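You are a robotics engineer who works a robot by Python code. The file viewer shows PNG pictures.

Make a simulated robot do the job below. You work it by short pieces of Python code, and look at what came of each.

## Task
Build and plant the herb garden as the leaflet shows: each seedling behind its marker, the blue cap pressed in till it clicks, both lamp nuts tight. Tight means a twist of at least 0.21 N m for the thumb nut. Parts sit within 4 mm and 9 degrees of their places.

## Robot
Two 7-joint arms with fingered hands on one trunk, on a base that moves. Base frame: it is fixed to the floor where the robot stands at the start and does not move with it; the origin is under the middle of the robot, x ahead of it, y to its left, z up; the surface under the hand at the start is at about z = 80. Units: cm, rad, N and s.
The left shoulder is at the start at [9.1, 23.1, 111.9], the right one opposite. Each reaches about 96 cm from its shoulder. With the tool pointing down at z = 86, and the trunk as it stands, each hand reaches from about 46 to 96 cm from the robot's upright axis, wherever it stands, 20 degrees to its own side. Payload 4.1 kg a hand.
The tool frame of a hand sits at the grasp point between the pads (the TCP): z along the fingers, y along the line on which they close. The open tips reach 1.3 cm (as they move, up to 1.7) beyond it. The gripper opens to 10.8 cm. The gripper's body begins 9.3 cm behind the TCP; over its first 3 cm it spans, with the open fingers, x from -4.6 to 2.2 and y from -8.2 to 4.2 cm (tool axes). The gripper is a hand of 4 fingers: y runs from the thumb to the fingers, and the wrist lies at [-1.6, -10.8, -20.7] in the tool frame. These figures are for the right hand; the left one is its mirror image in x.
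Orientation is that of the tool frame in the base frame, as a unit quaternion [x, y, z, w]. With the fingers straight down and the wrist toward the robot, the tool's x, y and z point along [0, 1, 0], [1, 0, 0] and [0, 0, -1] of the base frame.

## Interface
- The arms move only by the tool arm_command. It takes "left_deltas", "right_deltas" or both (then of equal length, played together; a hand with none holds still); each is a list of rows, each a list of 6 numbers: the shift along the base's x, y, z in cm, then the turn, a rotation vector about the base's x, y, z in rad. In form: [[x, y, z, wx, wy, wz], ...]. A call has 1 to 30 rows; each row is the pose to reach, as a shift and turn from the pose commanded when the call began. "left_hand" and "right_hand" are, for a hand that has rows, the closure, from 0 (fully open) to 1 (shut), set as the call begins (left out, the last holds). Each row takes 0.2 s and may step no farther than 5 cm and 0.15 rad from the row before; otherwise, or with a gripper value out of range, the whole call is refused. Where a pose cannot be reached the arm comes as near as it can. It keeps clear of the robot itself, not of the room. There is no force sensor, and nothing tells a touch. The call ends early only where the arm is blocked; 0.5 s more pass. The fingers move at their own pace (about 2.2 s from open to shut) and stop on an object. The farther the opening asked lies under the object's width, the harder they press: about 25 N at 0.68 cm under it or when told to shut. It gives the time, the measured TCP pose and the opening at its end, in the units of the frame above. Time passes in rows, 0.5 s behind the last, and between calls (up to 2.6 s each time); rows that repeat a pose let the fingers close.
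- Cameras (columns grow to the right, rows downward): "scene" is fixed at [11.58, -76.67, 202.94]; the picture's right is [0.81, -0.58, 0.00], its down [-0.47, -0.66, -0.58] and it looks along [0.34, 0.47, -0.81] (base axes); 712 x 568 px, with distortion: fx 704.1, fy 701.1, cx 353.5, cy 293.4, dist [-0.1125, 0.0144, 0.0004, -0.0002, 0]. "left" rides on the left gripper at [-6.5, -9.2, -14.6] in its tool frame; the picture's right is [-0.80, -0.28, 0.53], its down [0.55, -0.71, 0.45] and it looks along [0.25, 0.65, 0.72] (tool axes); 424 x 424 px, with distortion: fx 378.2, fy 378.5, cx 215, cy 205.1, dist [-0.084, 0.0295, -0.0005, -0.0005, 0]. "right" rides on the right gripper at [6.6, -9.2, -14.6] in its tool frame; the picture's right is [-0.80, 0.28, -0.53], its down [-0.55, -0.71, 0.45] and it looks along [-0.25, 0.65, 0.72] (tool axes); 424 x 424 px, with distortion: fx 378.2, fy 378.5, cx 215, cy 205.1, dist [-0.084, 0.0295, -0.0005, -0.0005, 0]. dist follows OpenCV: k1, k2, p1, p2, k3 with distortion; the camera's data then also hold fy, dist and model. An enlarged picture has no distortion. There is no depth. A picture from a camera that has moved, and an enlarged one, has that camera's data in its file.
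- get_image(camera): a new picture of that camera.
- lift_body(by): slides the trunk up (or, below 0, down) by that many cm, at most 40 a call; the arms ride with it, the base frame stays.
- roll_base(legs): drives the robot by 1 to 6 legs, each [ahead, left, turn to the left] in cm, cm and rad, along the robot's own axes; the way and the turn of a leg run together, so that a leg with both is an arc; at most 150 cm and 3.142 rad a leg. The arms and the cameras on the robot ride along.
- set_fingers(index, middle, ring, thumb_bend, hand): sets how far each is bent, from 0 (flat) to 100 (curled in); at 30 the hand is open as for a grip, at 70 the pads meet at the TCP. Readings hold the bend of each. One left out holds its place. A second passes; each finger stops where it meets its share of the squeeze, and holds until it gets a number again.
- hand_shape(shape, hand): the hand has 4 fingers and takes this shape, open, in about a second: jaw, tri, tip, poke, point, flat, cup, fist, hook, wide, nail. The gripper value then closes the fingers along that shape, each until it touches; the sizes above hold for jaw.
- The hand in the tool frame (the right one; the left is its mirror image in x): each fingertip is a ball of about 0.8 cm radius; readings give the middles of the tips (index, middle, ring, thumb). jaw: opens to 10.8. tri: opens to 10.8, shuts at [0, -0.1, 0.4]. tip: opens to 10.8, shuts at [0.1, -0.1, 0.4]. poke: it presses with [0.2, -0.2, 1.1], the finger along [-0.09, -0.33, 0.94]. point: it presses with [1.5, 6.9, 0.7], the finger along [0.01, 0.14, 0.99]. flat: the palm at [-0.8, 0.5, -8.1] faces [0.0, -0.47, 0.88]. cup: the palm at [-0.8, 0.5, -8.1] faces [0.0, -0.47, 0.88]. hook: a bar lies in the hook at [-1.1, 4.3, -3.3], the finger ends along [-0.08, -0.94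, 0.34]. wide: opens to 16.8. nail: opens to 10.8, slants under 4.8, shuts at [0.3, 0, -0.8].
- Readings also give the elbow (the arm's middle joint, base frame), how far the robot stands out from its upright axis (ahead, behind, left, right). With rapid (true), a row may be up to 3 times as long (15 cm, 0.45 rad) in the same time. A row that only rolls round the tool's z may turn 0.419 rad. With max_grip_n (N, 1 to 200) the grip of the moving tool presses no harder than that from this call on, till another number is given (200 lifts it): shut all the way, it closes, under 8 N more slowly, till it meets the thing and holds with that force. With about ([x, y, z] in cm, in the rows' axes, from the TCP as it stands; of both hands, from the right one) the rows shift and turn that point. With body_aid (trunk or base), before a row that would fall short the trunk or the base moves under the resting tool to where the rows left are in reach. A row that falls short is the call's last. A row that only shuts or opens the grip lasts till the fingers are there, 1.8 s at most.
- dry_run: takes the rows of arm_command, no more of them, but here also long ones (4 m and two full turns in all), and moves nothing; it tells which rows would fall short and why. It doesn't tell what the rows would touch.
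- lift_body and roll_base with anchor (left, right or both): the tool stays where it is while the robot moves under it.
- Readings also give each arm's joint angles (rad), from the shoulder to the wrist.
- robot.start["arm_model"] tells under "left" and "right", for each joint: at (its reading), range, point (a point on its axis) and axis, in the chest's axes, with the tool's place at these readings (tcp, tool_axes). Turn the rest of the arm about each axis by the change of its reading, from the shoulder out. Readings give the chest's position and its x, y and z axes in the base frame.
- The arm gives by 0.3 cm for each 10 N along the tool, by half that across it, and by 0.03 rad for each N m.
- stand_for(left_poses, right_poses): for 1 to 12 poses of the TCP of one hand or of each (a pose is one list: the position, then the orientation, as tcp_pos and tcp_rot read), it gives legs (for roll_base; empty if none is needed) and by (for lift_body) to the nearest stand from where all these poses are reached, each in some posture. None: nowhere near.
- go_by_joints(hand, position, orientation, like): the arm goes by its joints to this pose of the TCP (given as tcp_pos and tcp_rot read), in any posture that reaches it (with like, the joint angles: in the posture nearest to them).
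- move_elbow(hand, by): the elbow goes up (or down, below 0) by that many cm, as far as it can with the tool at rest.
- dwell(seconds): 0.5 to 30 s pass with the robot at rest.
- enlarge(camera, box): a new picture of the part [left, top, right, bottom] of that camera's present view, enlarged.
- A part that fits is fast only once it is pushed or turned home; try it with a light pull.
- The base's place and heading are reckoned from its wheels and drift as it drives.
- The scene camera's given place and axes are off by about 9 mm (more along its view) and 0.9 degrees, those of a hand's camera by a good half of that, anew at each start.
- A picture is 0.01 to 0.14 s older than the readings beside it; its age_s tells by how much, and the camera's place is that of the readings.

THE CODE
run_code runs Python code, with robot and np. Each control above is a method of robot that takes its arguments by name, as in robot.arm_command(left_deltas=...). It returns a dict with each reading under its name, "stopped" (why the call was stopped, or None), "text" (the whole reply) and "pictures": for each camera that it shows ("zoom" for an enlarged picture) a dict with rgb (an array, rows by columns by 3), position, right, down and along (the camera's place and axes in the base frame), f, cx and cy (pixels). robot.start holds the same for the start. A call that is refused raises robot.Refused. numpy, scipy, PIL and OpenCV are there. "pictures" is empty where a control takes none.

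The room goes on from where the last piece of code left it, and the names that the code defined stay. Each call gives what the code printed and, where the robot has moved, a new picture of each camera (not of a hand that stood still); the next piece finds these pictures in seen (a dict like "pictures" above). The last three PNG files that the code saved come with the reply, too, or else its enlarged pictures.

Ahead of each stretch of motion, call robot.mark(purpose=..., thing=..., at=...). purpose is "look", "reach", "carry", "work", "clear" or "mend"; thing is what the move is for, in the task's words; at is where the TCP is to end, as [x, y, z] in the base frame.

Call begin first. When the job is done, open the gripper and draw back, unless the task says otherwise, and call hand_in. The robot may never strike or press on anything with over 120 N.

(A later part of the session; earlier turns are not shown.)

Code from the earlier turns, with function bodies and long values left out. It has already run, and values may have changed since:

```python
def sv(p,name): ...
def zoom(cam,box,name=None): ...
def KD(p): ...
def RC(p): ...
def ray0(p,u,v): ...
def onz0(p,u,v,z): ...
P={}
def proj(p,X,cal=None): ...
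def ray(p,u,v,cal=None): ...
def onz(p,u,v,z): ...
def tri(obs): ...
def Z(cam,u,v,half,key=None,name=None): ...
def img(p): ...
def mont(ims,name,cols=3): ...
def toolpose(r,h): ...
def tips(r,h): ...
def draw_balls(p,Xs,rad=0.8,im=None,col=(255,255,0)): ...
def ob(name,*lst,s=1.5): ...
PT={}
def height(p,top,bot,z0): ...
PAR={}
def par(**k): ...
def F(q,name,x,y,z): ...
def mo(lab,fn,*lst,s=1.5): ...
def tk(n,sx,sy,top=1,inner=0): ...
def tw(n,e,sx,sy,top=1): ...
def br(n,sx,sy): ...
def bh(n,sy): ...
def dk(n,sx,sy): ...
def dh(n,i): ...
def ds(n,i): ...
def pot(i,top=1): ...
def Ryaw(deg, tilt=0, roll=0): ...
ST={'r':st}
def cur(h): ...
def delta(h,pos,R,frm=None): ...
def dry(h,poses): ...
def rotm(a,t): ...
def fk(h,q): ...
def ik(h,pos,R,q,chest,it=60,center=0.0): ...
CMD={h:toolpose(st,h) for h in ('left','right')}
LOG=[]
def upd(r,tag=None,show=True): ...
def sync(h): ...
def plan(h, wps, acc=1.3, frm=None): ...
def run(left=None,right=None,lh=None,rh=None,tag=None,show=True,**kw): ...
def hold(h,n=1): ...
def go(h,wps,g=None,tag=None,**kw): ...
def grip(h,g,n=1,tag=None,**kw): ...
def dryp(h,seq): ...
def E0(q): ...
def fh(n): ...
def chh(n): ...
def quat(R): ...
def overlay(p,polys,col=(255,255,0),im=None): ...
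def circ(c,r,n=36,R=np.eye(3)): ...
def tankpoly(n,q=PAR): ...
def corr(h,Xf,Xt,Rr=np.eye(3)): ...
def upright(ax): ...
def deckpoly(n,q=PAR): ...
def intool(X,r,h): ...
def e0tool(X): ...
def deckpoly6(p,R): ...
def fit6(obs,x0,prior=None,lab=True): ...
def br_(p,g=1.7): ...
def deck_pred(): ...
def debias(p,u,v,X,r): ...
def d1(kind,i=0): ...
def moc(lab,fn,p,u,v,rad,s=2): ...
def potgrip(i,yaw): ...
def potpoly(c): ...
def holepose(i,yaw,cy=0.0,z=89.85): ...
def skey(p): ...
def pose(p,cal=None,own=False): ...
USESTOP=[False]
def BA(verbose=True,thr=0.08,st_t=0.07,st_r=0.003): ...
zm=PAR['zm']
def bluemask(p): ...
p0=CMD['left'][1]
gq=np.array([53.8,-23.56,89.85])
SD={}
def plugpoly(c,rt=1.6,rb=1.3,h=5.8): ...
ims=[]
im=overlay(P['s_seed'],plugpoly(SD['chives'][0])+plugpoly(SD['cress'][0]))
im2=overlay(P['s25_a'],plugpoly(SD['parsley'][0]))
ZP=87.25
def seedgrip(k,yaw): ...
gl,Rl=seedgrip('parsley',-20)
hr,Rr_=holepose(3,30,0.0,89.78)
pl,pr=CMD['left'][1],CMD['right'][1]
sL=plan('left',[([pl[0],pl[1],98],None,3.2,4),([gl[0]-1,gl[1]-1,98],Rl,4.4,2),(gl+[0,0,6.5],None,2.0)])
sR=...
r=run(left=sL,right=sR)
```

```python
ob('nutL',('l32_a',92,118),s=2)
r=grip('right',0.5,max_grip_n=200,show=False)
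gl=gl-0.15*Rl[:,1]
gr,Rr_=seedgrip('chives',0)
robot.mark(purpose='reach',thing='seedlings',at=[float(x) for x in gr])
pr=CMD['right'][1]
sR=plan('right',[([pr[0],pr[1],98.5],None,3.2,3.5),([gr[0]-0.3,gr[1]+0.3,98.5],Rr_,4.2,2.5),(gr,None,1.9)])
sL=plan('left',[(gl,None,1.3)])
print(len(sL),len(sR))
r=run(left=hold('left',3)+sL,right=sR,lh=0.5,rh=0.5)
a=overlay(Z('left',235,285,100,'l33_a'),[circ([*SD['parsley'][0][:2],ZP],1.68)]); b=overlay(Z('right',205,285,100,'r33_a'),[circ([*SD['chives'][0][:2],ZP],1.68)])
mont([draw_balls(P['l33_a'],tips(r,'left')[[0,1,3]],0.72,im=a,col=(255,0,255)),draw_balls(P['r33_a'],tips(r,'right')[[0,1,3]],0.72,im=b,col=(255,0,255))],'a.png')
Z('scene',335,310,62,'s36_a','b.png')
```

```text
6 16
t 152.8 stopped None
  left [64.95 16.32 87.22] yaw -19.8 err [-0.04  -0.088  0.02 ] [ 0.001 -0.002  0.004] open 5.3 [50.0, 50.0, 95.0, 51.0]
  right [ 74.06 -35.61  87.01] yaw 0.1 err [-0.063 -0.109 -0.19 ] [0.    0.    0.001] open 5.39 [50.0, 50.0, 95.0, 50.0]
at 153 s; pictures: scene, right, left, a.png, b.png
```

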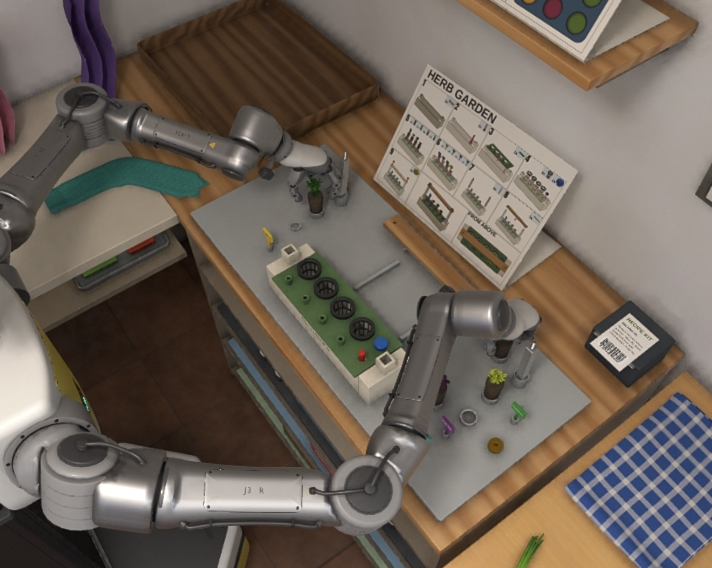

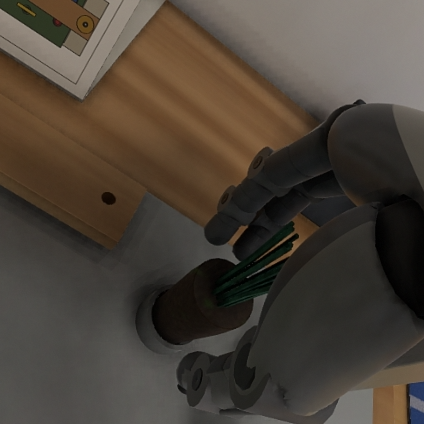

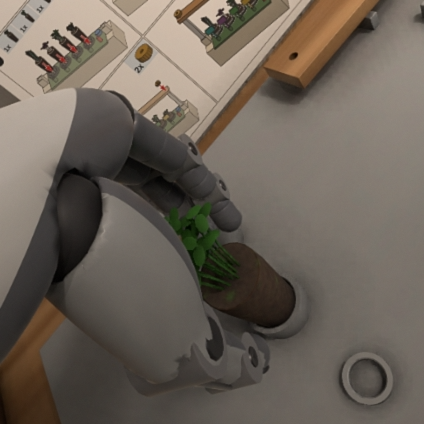

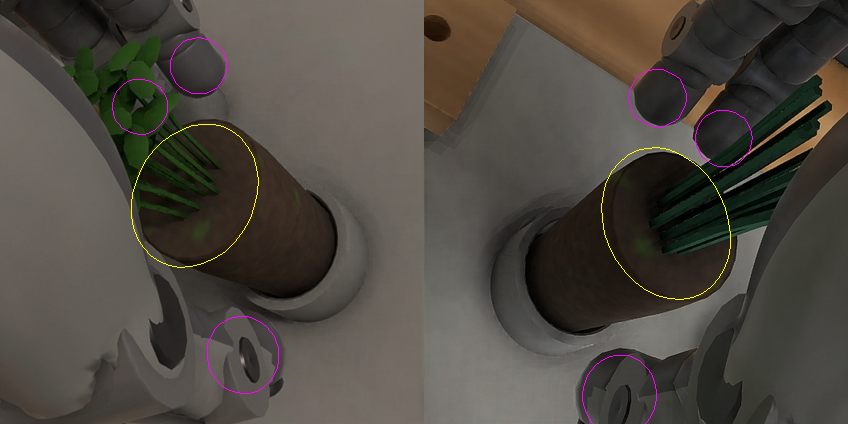

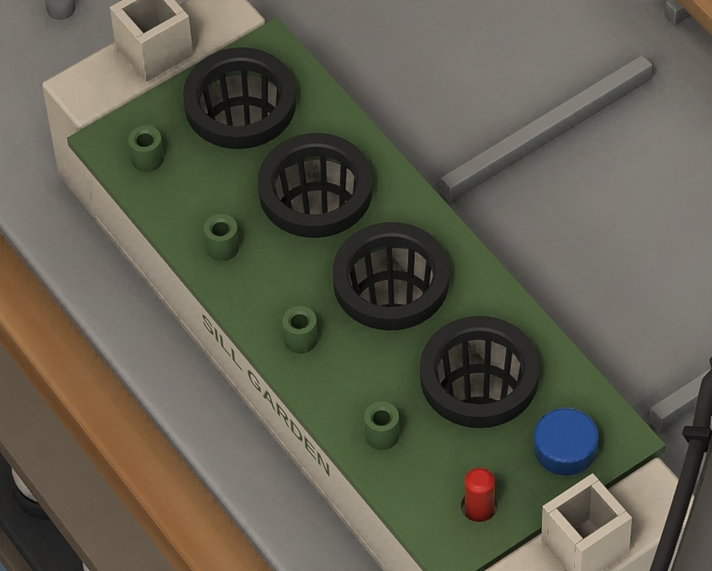

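```python
Z('scene',330,178,42,'s37_a','a.png'); Z('scene',518,345,42,'s37_b','b.png')
Z('scene',305,280,48,'s37_c');Z('scene',352,330,48,'s37_d'); mont([P['s37_c'],P['s37_d']],'c.png')
print(tips(ST['r'],'left'))
```

```text
[[67.945 14.127 86.832]
 [68.538 15.954 86.825]
 [65.044 19.113 93.183]
 [61.8   17.783 86.977]]
at 153 s; pictures: a.png, b.png, c.png
```

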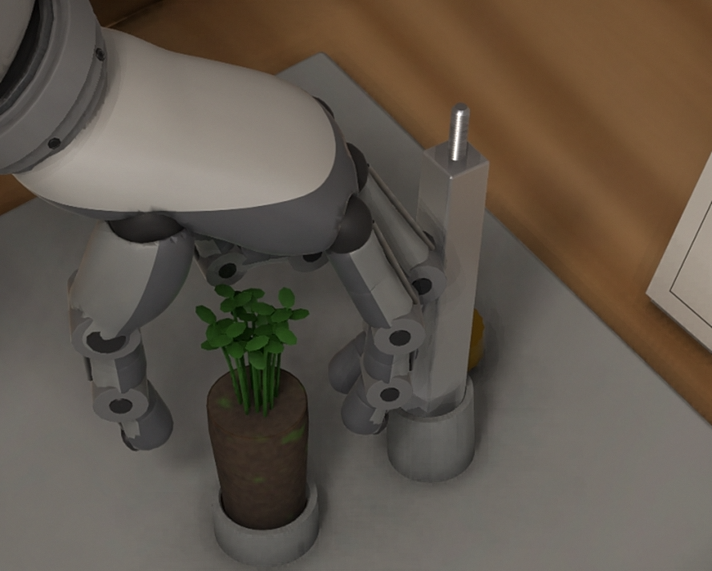

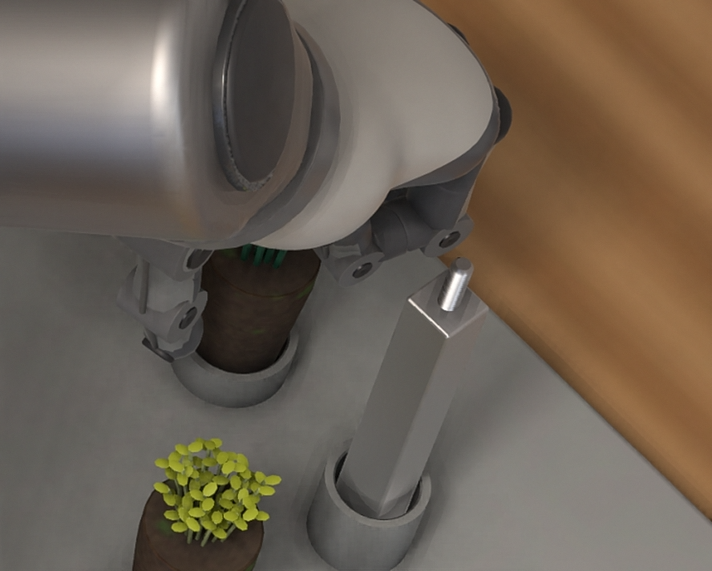

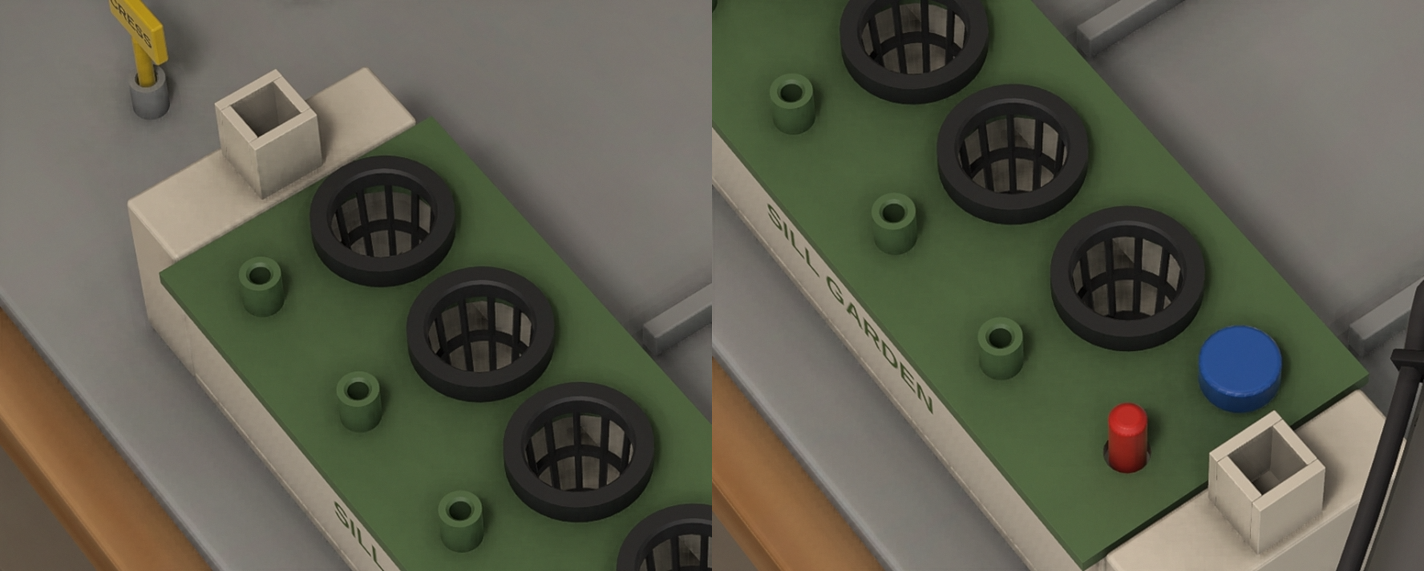

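```python
par(d2_x=51.3,d2_y=-12.12,d2_a=0.025)
def dN(n,kind,i=0):
    if kind=='h': return lambda q:F(q,n,q['DHx'],q['DHy']-i*q['DP'],q['zm']+q['DZ1'])
    if kind=='s': return lambda q:F(q,n,q['DSx'],q['DHy']-i*q['DP'],q['zm']+q['DZ1']+q['DSh'])
    if kind=='k': return lambda q:F(q,n,i[0]*q['DW']/2,i[1]*q['DL']/2,q['zm']+q['DZ1'])
for i,o in [(0,('s37_c',260,273.5)),(1,('s37_c',358.5,388.5)),(2,('s37_c',460,508)),(1,('s37_d',79,91)),(2,('s37_d',181,211)),(3,('s37_d',288.5,334.5))]: mo('s',dN('d2','s',i),o)
for i,o in [((1,1),('s37_c',431,117)),((-1,1),('s37_c',159,272)),((1,-1),('s37_d',656,374)),((-1,-1),('s37_d',371,560))]: mo('k',dN('d2','k',i),o,s=2)
BA(verbose=False,thr=0.15); zm=PAR['zm']; print({k:round(PAR[k],3) for k in ('zm','d2_x','d2_y','d2_a','DZ1','t1_x','t1_y','t1_a')},PT['nutL'])
ztop=zm+PAR['DZ1']+0.8
POT=[onz(P['s37_c'],383.5,213,ztop),onz(P['s37_c'],481,325.5,ztop),onz(P['s37_c'],579,443.5,ztop),onz(P['s37_d'],416,270,ztop)]
for i in range(4): print(POT[i],dN('d2','h',i)(PAR))
r=run(left=hold('left'),right=hold('right'),lh=1,rh=1,max_grip_n=8); print(r['left_fingertips'],r['right_fingertips'])
Z('scene',330,178,42,'s38_a','a.png')
```

```text
cost 69.5 497
scene [0.508 0.18  2.024] [-0.718 -0.873 -0.201] sd [0.214 0.209 0.169] [0.088 0.093 0.073]
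left [-0.481  0.141  0.267] [-0.18  -0.606 -0.515] sd [0.053 0.051 0.082] [0.111 0.115 0.104]
right [-0.039 -0.34   0.862] [ 0.224 -0.093 -0.272] sd [0.058 0.055 0.084] [0.127 0.132 0.104]
pot3_ l2_d [258. 243.] [0.17 0.04]
known l0_fing2 [227 270] [-0.19 -0.02]
known l0_fing2 [ 95 333] [-0.21 -0.04]
{'zm': 81.24, 'd2_x': 51.353, 'd2_y': -12.05, 'd2_a': 0.029, 'DZ1': 7.152, 't1_x': 51.432, 't1_y': -12.126, 't1_a': 0.028} [74.45  19.385 82.528]
[52.607 -1.156 89.192] [52.443 -1.212 88.392]
[52.722 -6.943 89.192] [52.61  -7.016 88.392]
[ 52.725 -12.698  89.192] [ 52.777 -12.82   88.392]
[ 53.052 -18.729  89.192] [ 52.945 -18.624  88.392]
t 154.8 stopped None
  left [64.96 16.32 87.22] yaw -19.6 err [-0.03  -0.088  0.02 ] [ 0.001 -0.002  0.006] open 2.58 [60.0, 62.0, 99.0, 59.0]
  right [ 74.07 -35.59  87.02] yaw 0.1 err [-0.053 -0.089 -0.18 ] [0.    0.    0.001] open 2.63 [63.0, 62.0, 99.0, 57.0]
[[-0.98, 2.0, 0.4], [0.95, 1.77, 0.42], [2.73, -0.7, -6.6], [0.08, -2.33, 0.32]] [[1.0, 1.7, 0.47], [-0.88, 1.87, 0.37], [-2.67, -0.62, -6.49], [-0.28, -2.55, 0.32]]
at 155 s; pictures: scene, right, left, a.png
```

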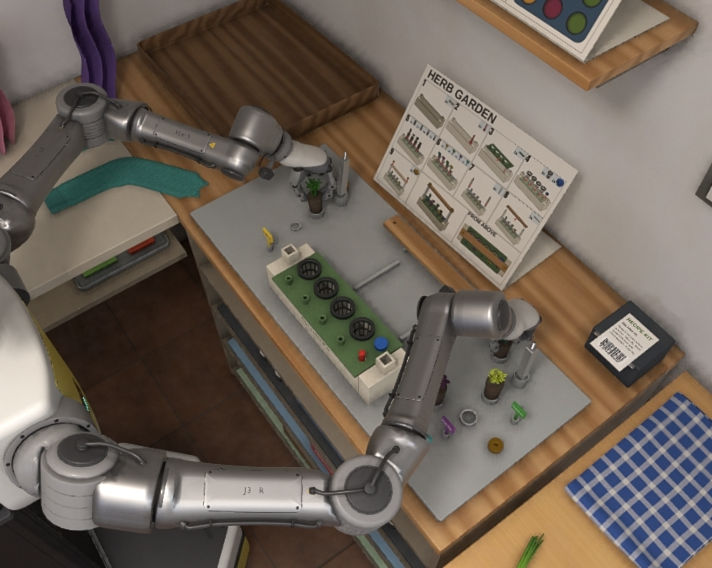

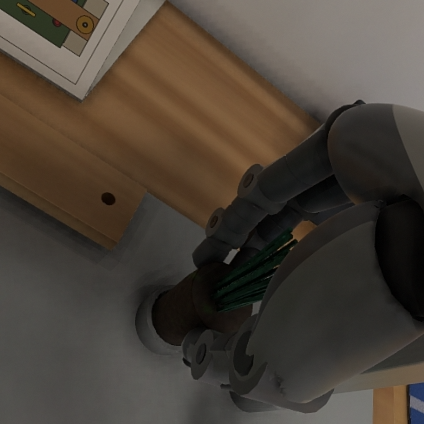

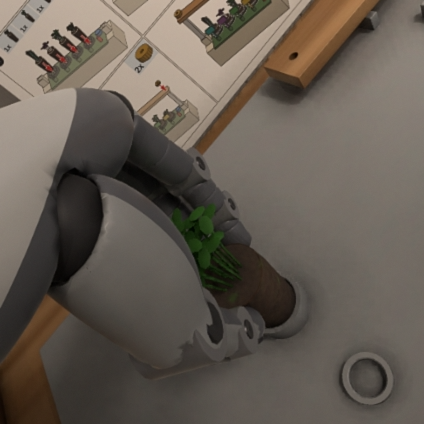

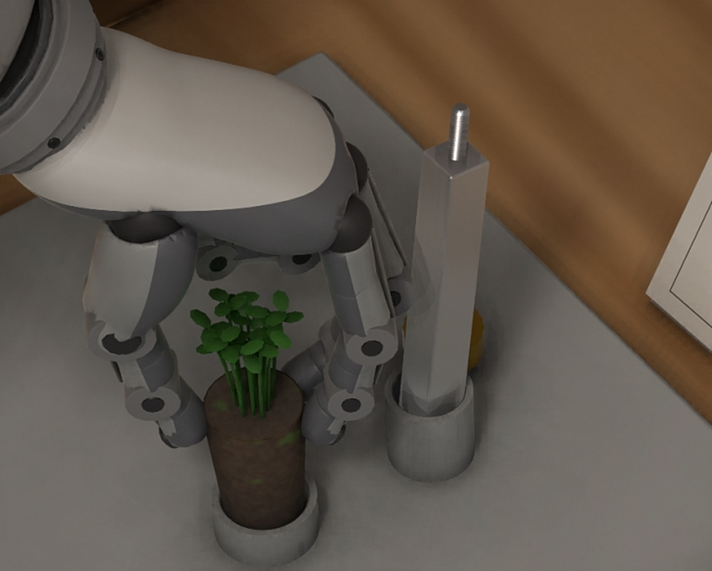

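```python
POTC=[(POT[i]+dN('d2','h',i)(PAR)+[0,0,0.8])/2*0+POT[i] for i in range(4)]
Rl=Ryaw(-15); hl=POTC[2]+0.13*Rl[:,1]; hl[2]=96.1
robot.mark(purpose='carry',thing='parsley seedling',at=[float(hl[0]),float(hl[1]),90.5])
pl,pr=CMD['left'][1],CMD['right'][1]
sL=plan('left',[(pl+[-0.1,0,2.2],None,1.2,0.4),([pl[0]-2,pl[1]-1,97.5],None,3.0,3),([hl[0],hl[1],97.5],Rl,3.5,1),(hl,None,1.2)])
sR=plan('right',[(pr+[0,0,2.2],None,1.2,0.4),([pr[0],pr[1]+0.7,98],None,2.5,3),([68,-31,98],None,2.0)])
print(len(sL),len(sR))
r=run(left=sL,right=sR); print(r['left_fingertips'],r['right_fingertips'])
Z('left',255,300,70,'l34_a'); Z('scene',345,295,40,'s39_a'); Z('right',195,300,70,'r34_a')
mont([overlay(P['s39_a'],[circ(POTC[2],1.8)]),overlay(P['l34_a'],[circ(POTC[2],1.8)])],'a.png'); sv(P['r34_a'],'b.png')
```

```text
16 10
t 159.3 stopped None
  left [ 52.81 -12.97  96.09] yaw -14.6 err [-0.041 -0.239 -0.01 ] [0.003 0.002 0.006] open 2.58 [61.0, 62.0, 100.0, 59.0]
  right [ 67.96 -31.1   97.9 ] yaw 0.1 err [-0.04 -0.1  -0.1 ] [ 0.    -0.006  0.001] open 2.55 [63.0, 62.0, 100.0, 57.0]
[[-0.9, 2.04, 0.39], [0.95, 1.77, 0.42], [2.68, -0.42, -7.14], [0.08, -2.33, 0.32]] [[0.95, 1.57, 0.46], [-1.01, 1.71, 0.45], [-2.74, -0.4, -7.05], [-0.28, -2.55, 0.32]]
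at 159 s; pictures: scene, right, left, a.png, b.png
```

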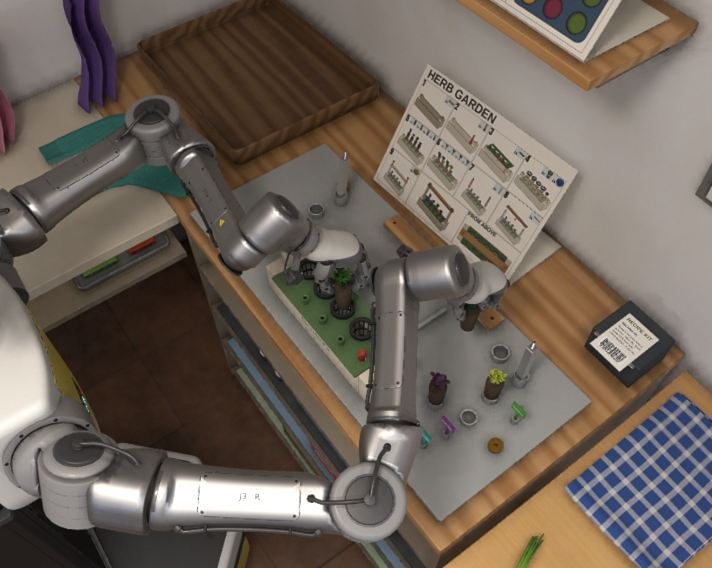

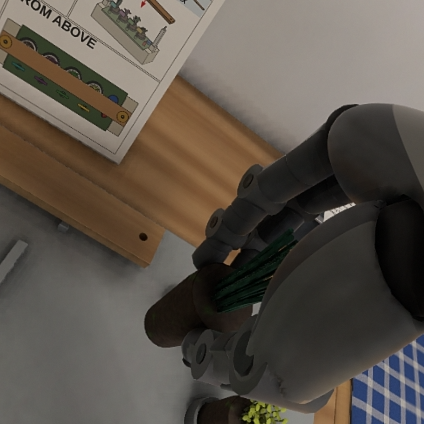

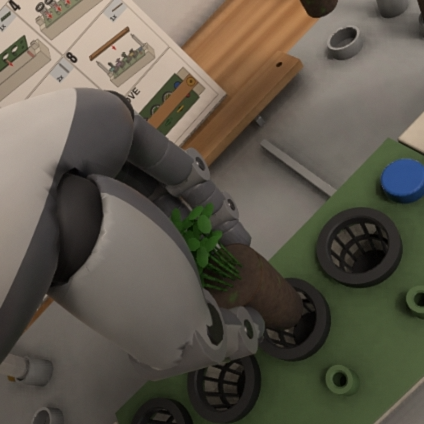

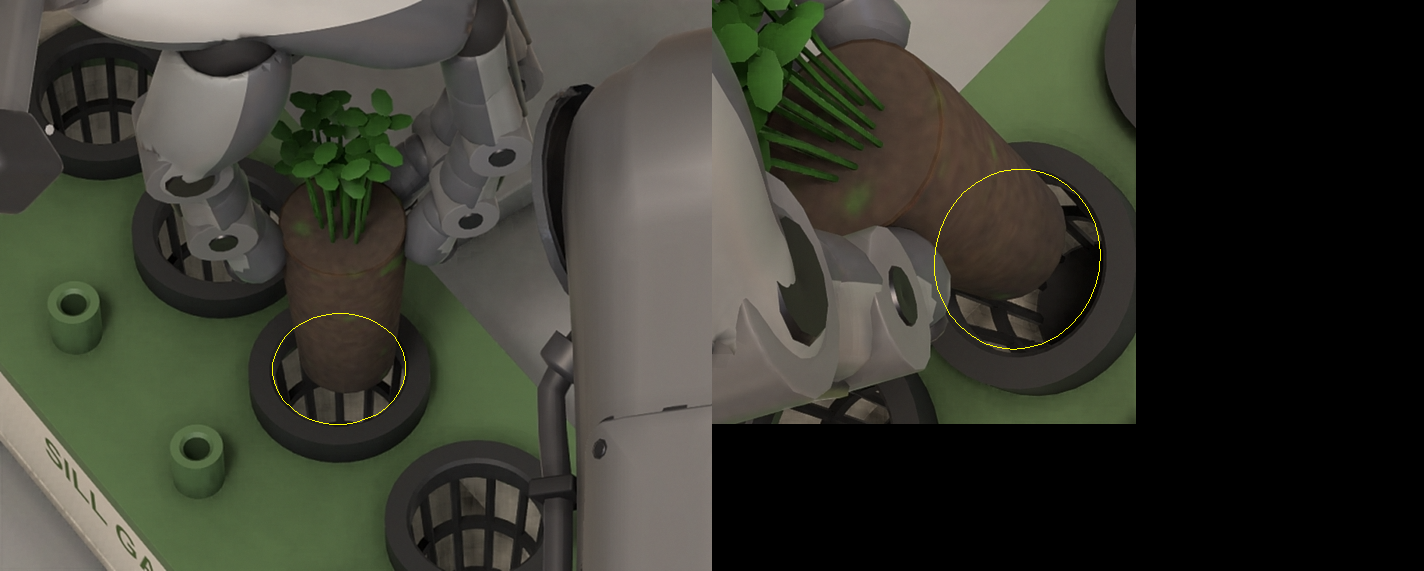

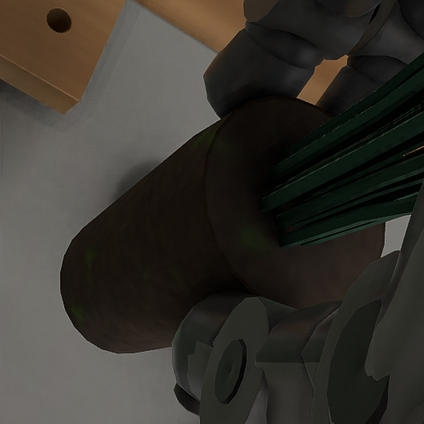

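```python
B,e=tri([('s39_a',347,351),('l34_a',291,233)]); T,e2=tri([('s39_a',343,226),('l34_a',138,138)]); Hh,e3=tri([('s39_a',339,369),('l34_a',309,263)])
print(B,e,T,e2,Hh,e3); print('foot-hole',B-Hh,'axis',T-B)
```

```text
[ 52.792 -12.967  90.227] [0.05, 0.05] [ 52.855 -12.964  96.023] [0.003, 0.003] [ 52.672 -12.669  89.047] [0.088, 0.088]
foot-hole [ 0.119 -0.298  1.179] axis [0.064 0.004 5.797]
at 159 s; pictures: none, as the robot has not moved
```

```python
p0=CMD['left'][1]; d=np.array([-0.08,0.22,0])
r=go('left',[(p0+d+[0,0,-0.8],None,0.8,0.2),(p0+d+[0,0,-5.6],None,1.0)]); print(r['left_fingertips'])
Z('scene',345,295,40,'s40_a'); Z('left',255,300,70,'l35_a'); mont([P['s40_a'],P['l35_a']],'a.png')
```

```text
t 161.2 stopped None
  left [ 52.79 -12.59  90.61] yaw -14.6 err [ 0.019 -0.079  0.11 ] [ 0.003 -0.     0.006] open 2.63 [61.0, 63.0, 100.0, 58.0]
  right [ 67.82 -30.83  98.04] yaw 0.2 err [-0.18  0.17  0.04] [-0.001 -0.007  0.003] open 2.55 [63.0, 62.0, 100.0, 57.0]
[[-0.9, 2.04, 0.39], [0.95, 1.77, 0.42], [2.68, -0.42, -7.14], [0.08, -2.33, 0.32]]
at 161 s; pictures: scene, left, a.png
```

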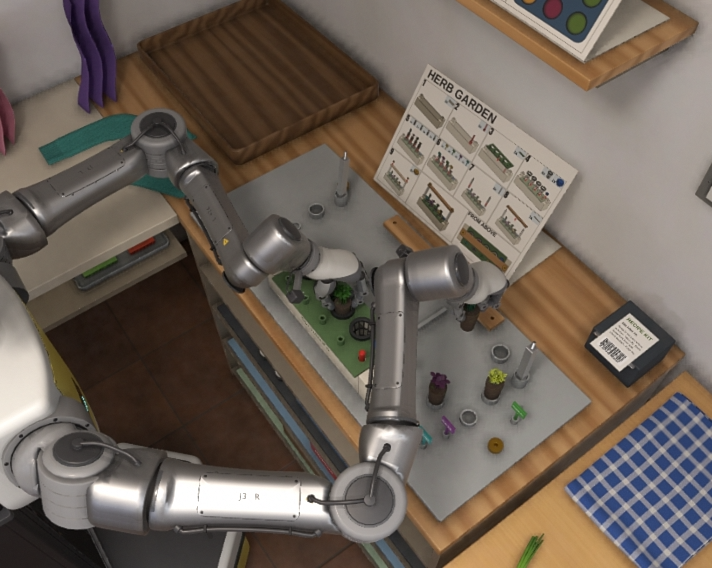

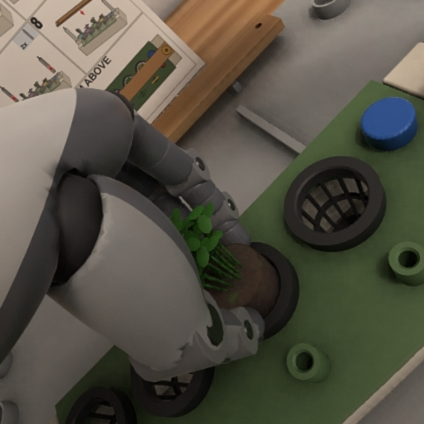

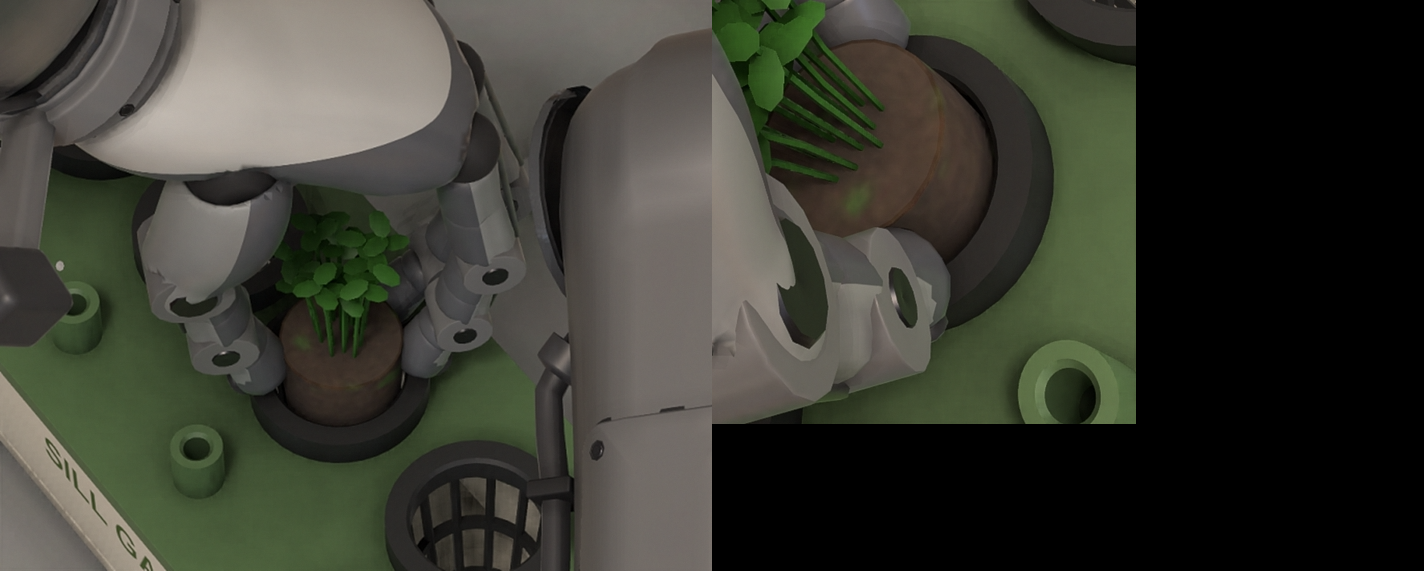

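```python
def ontool(p,u,v,r,h,zt):
    R,t=toolpose(r,h); C,d=ray(P[p],u,v); C=R.T@(C-t); d=R.T@d; return C+d*(zt-C[2])/d[2]
r34=[l for l in LOG if abs(l['time']-159.3)<0.06][0]
ft=ontool('r34_a',121,286,r34,'right',5.62); print('chives foot in tool',ft, 'parsley foot',ontool('l34_a',291,233,r34,'left',5.82))
r=grip('left',0.5,max_grip_n=200,show=False)
Rr_=Ryaw(15); hr=POTC[0]+[0,0,1.0]-Rr_@ft
robot.mark(purpose='carry',thing='chives seedling',at=[float(hr[0]),float(hr[1]),90.3])
pl,pr=CMD['left'][1],CMD['right'][1]
sL=plan('left',[([pl[0],pl[1],99.5],None,3.0,2.5),([55,22,98],Ryaw(-60),4.2)])
sR=plan('right',[([62,-6,99],Rr_,3.0,5),([hr[0],hr[1],97.8],Rr_,2.5,1.0),(hr,None,1.0)])
print(len(sL),len(sR))
r=run(left=sL,right=hold('right',5)+sR); print(r['right_fingertips'])
Z('right',170,315,70,'r36_a'); Z('scene',312,258,40,'s41_a')
mont([overlay(P['s41_a'],[circ(POTC[0],1.8)]),overlay(P['r36_a'],[circ(POTC[0],1.8)])],'a.png')
```

```text
chives foot in tool [-0.026 -0.176  5.62 ] parsley foot [-0.059 -0.066  5.82 ]
13 16
t 169.2 stopped None
  left [55.03 22.02 97.98] yaw -59.7 err [ 0.03  0.02 -0.02] [-0.006  0.     0.005] open 5.47 [50.0, 50.0, 95.0, 50.0]
  right [52.76 -1.08 95.65] yaw 15.1 err [-0.01   0.006 -0.162] [-0.002 -0.006  0.002] open 2.4 [63.0, 61.0, 100.0, 58.0]
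[[1.0, 1.6, 0.5], [-0.97, 1.95, 0.37], [-2.74, -0.4, -7.05], [-0.28, -2.55, 0.32]]
at 169 s; pictures: scene, right, left, a.png
```

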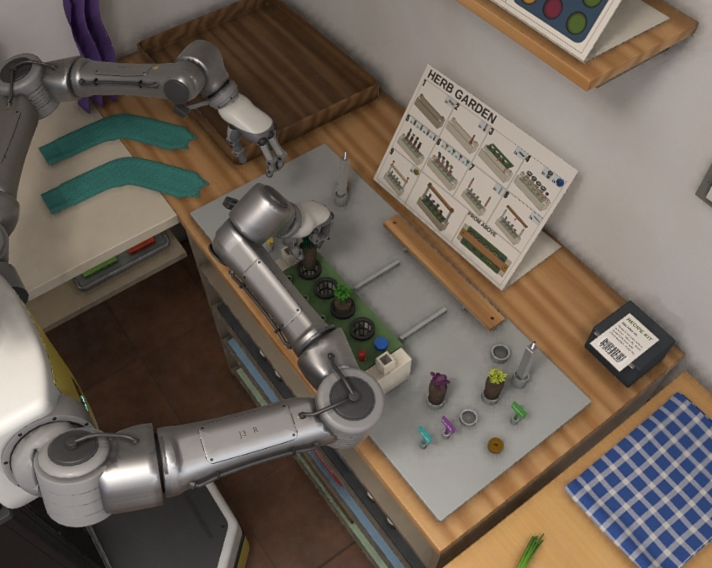

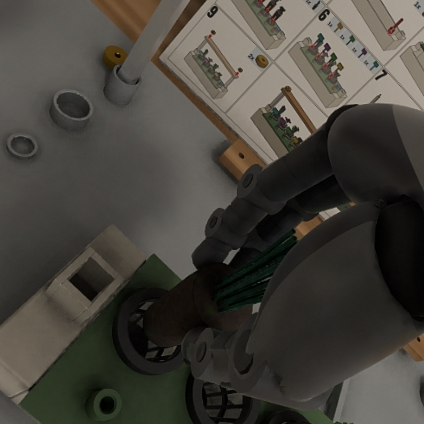

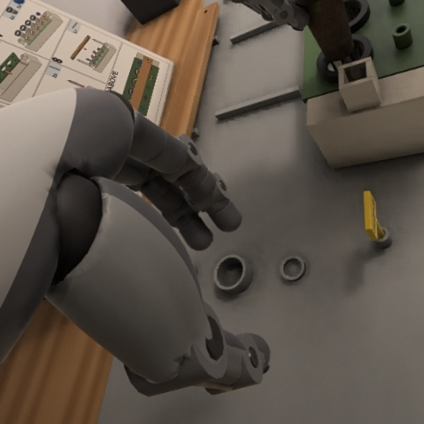

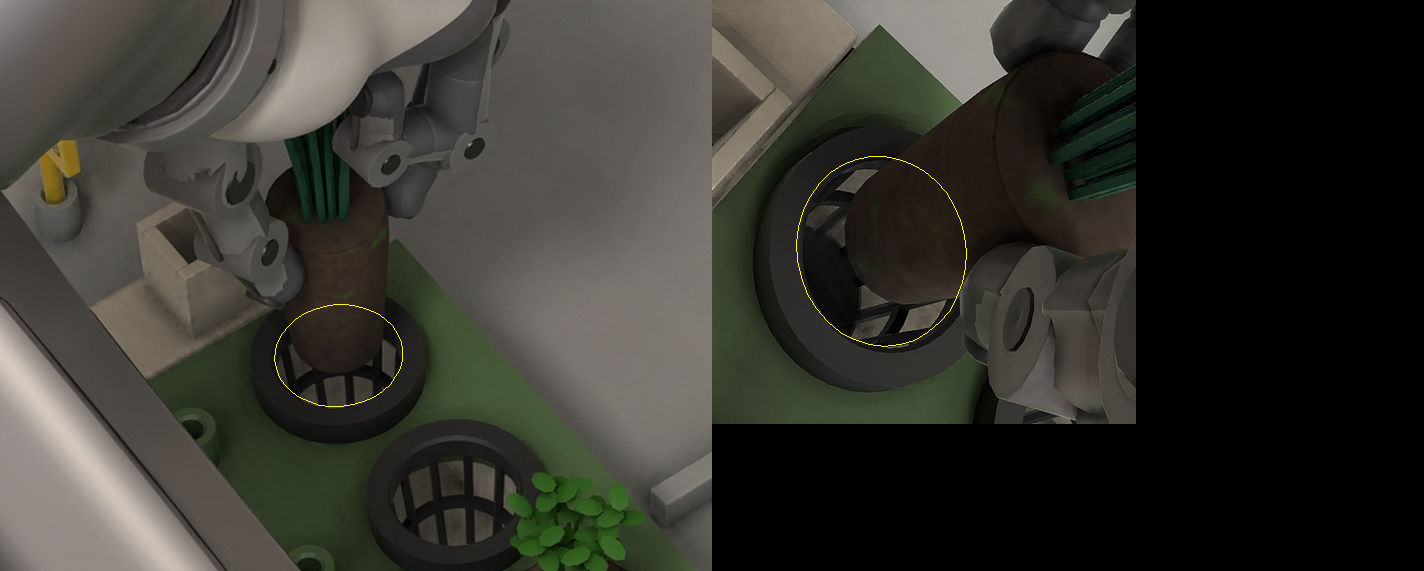

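```python
B,e=tri([('s41_a',337.5,338),('r36_a',194,238)]); Hh,e3=tri([('s41_a',339,355.5),('r36_a',171,253)]); print(B-Hh,e,e3)
Z('right',140,55,55,'r36_b');Z('left',375,218,40,'l36_a');Z('scene',340,180,32,'s41_b');Z('scene',268,235,24,'s41_c')
d=-(B-Hh); d[2]=0
if np.linalg.norm(d)>0.4: raise Exception('check')
p0=CMD['right'][1]; d*=0.8
r=go('right',[(p0+d+[0,0,-0.7],None,0.8,0.2),([p0[0]+d[0],p0[1]+d[1],90.5],None,1.0)]); print(r['right_fingertips'])
mont([P['r36_b'],P['l36_a']],'a.png'); mont([P['s41_b'],P['s41_c']],'b.png')
```

```text
[0.065 0.    0.845] [0.018, 0.018] [0.049, 0.049]
t 170.9 stopped None
  left [55.   22.04 98.01] yaw -59.7 err [0.   0.04 0.01] [-0.006  0.     0.005] open 5.47 [50.0, 50.0, 95.0, 50.0]
  right [52.71 -1.08 90.62] yaw 15.0 err [-0.008  0.006  0.12 ] [-0.002 -0.009 -0.001] open 2.53 [64.0, 62.0, 100.0, 57.0]
[[0.97, 1.63, 0.41], [-0.97, 1.95, 0.37], [-2.74, -0.4, -7.05], [-0.28, -2.55, 0.32]]
at 171 s; pictures: scene, right, a.png, b.png
```

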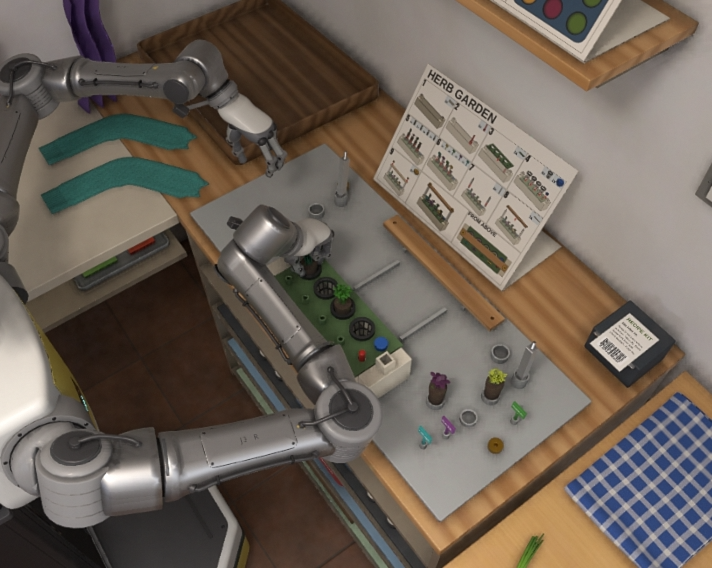

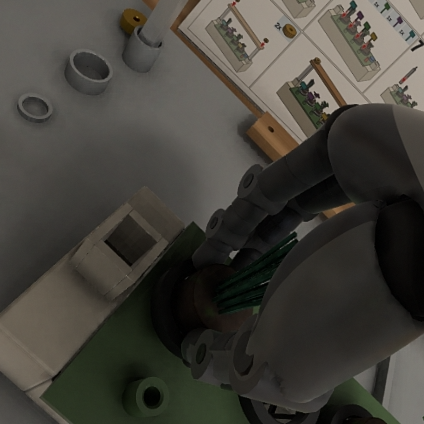

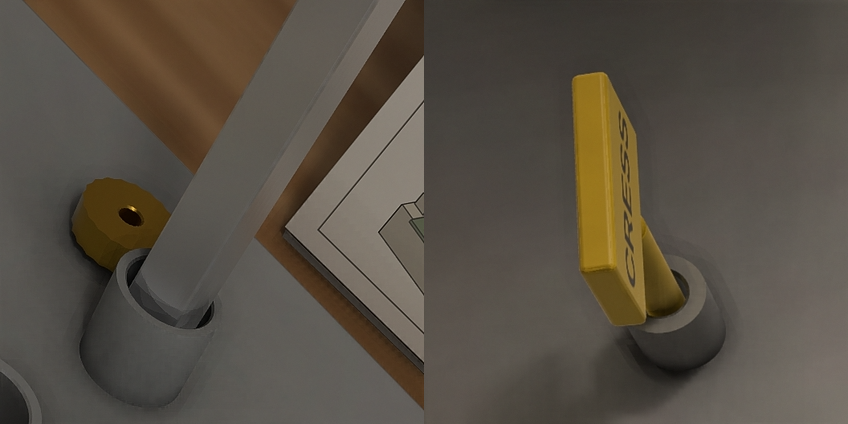

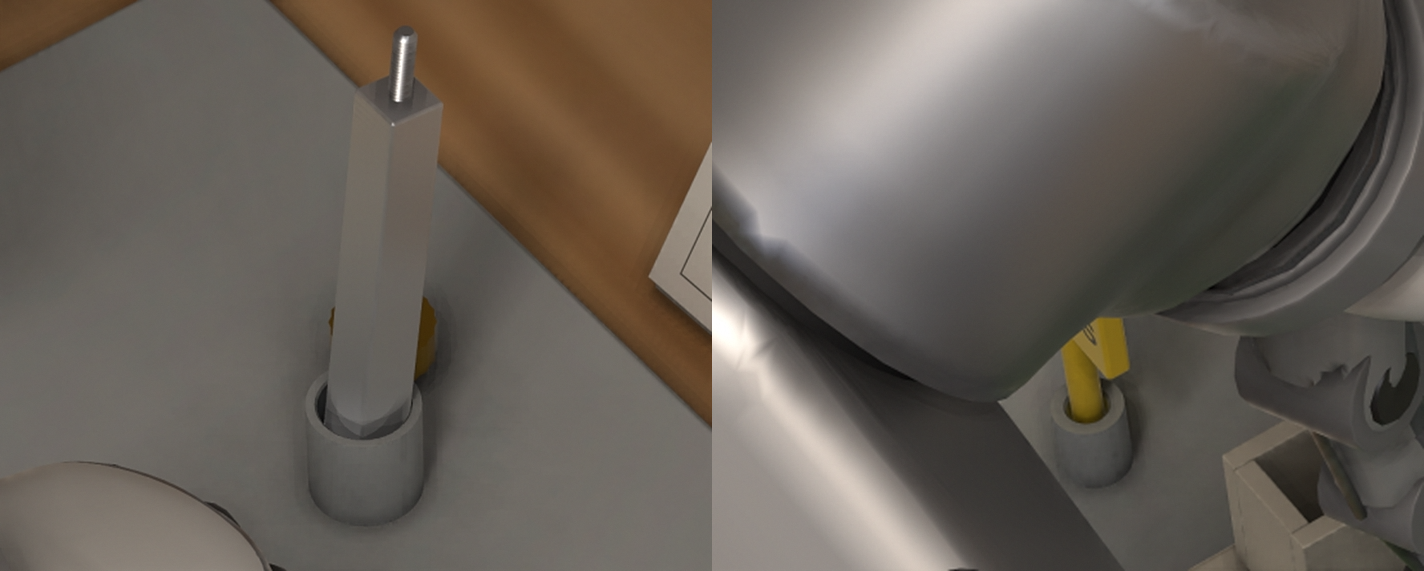

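```python
ob('nutL',('r36_b',130.5,215),s=2)
r=grip('right',0.5,max_grip_n=200,show=False)
gr,Rr_=seedgrip('basil',12); gr[2]+=0.08
robot.mark(purpose='reach',thing='basil seedling',at=[float(x) for x in gr])
pr=CMD['right'][1]
sR=plan('right',[([pr[0],pr[1],99],None,3.0,2.0),([gr[0],gr[1],98],Rr_,4.4,3.5),(gr,None,2.0)]); print(len(sR))
r=run(right=sR,rh=0.48)
b=overlay(Z('right',205,285,100,'r37_a'),[circ([*SD['basil'][0][:2],ZP],1.68)])
mont([Z('scene',315,275,48,'s42_a'),draw_balls(P['r37_a'],tips(r,'right')[[0,1,3]],0.72,im=b,col=(255,0,255))],'a.png')
Z('scene',268,235,24,'s42_c','b.png')
```

```text
17
t 177.0 stopped None
  left [54.99 21.81 98.06] yaw -59.7 err [-0.01 -0.19  0.06] [-0.004  0.001  0.005] open 5.47 [50.0, 50.0, 95.0, 50.0]
  right [ 57.65 -35.98  87.21] yaw 12.2 err [-0.022 -0.019 -0.07 ] [ 0.002 -0.004  0.003] open 5.59 [50.0, 49.0, 95.0, 49.0]
at 177 s; pictures: scene, right, a.png, b.png
```

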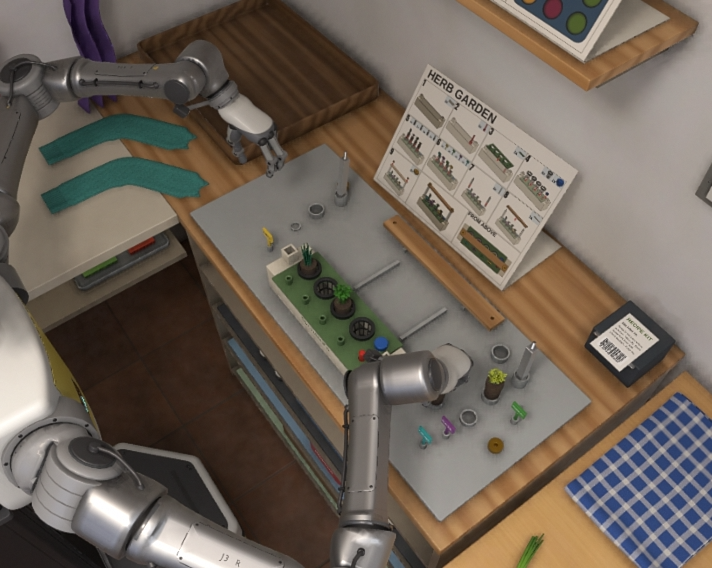

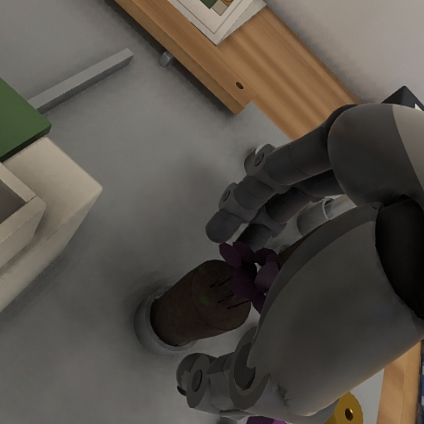

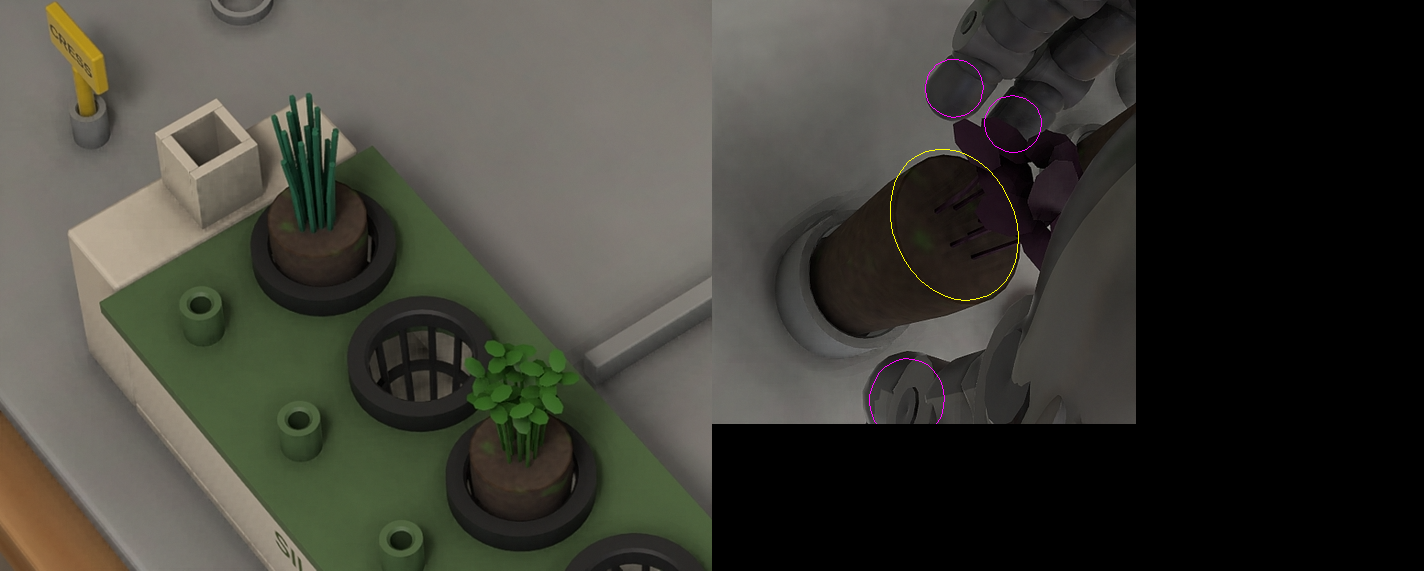

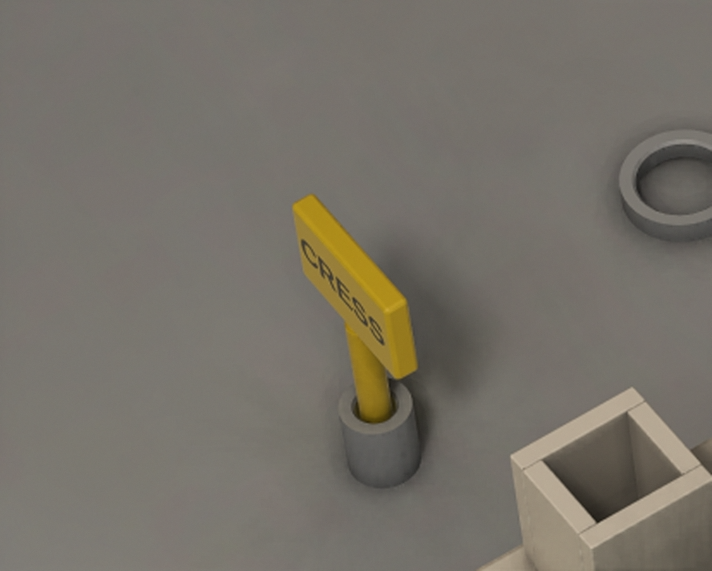

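```python
r=grip('right',1.0,max_grip_n=8); print(r['right_fingertips'])
ty=r['right_fingertips'][3][1]+2.25
Rr_=Ryaw(12); hr=POTC[1]+[0,0,1.0]-Rr_@np.array([0,0.5*(ty-0.1),5.8])
robot.mark(purpose='carry',thing='basil seedling',at=[float(hr[0]),float(hr[1]),90.6])
pr=CMD['right'][1]
sR=plan('right',[(pr+[0,0,2.2],None,1.2,0.4),([pr[0]+1,pr[1]+0.5,98],None,3.0,3),([60,-11,98.5],None,3.8,4),([hr[0],hr[1],98],Rr_,2.5,1.0),(hr,None,1.0)]); print(len(sR))
r=run(right=sR); print(r['right_fingertips'])
Z('right',170,315,70,'r38_a'); Z('scene',328,276,40,'s43_a')
mont([overlay(P['s43_a'],[circ(POTC[1],1.8)]),overlay(P['r38_a'],[circ(POTC[1],1.8)])],'a.png')
```

```text
t 178.9 stopped None
  left [54.99 21.81 98.06] yaw -59.7 err [-0.01 -0.19  0.06] [-0.004  0.001  0.005] open 5.47 [50.0, 50.0, 95.0, 50.0]
  right [ 57.66 -35.98  87.21] yaw 12.2 err [-0.012 -0.019 -0.07 ] [ 0.002 -0.004  0.003] open 2.76 [61.0, 61.0, 96.0, 59.0]
[[0.92, 2.01, 0.45], [-0.88, 1.99, 0.3], [-2.7, -0.7, -6.17], [-0.11, -2.31, 0.32]]
17
t 183.6 stopped None
  left [55.   22.05 97.91] yaw -59.7 err [ 0.    0.05 -0.09] [-0.006  0.     0.005] open 5.47 [50.0, 50.0, 95.0, 50.0]
  right [52.85 -6.81 96.02] yaw 12.2 err [0.05  0.117 0.028] [ 0.002 -0.004  0.003] open 2.48 [62.0, 62.0, 100.0, 60.0]
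[[0.9, 1.9, 0.38], [-0.85, 1.95, 0.41], [-2.74, -0.5, -7.13], [-0.11, -2.31, 0.32]]
at 184 s; pictures: scene, right, a.png
```

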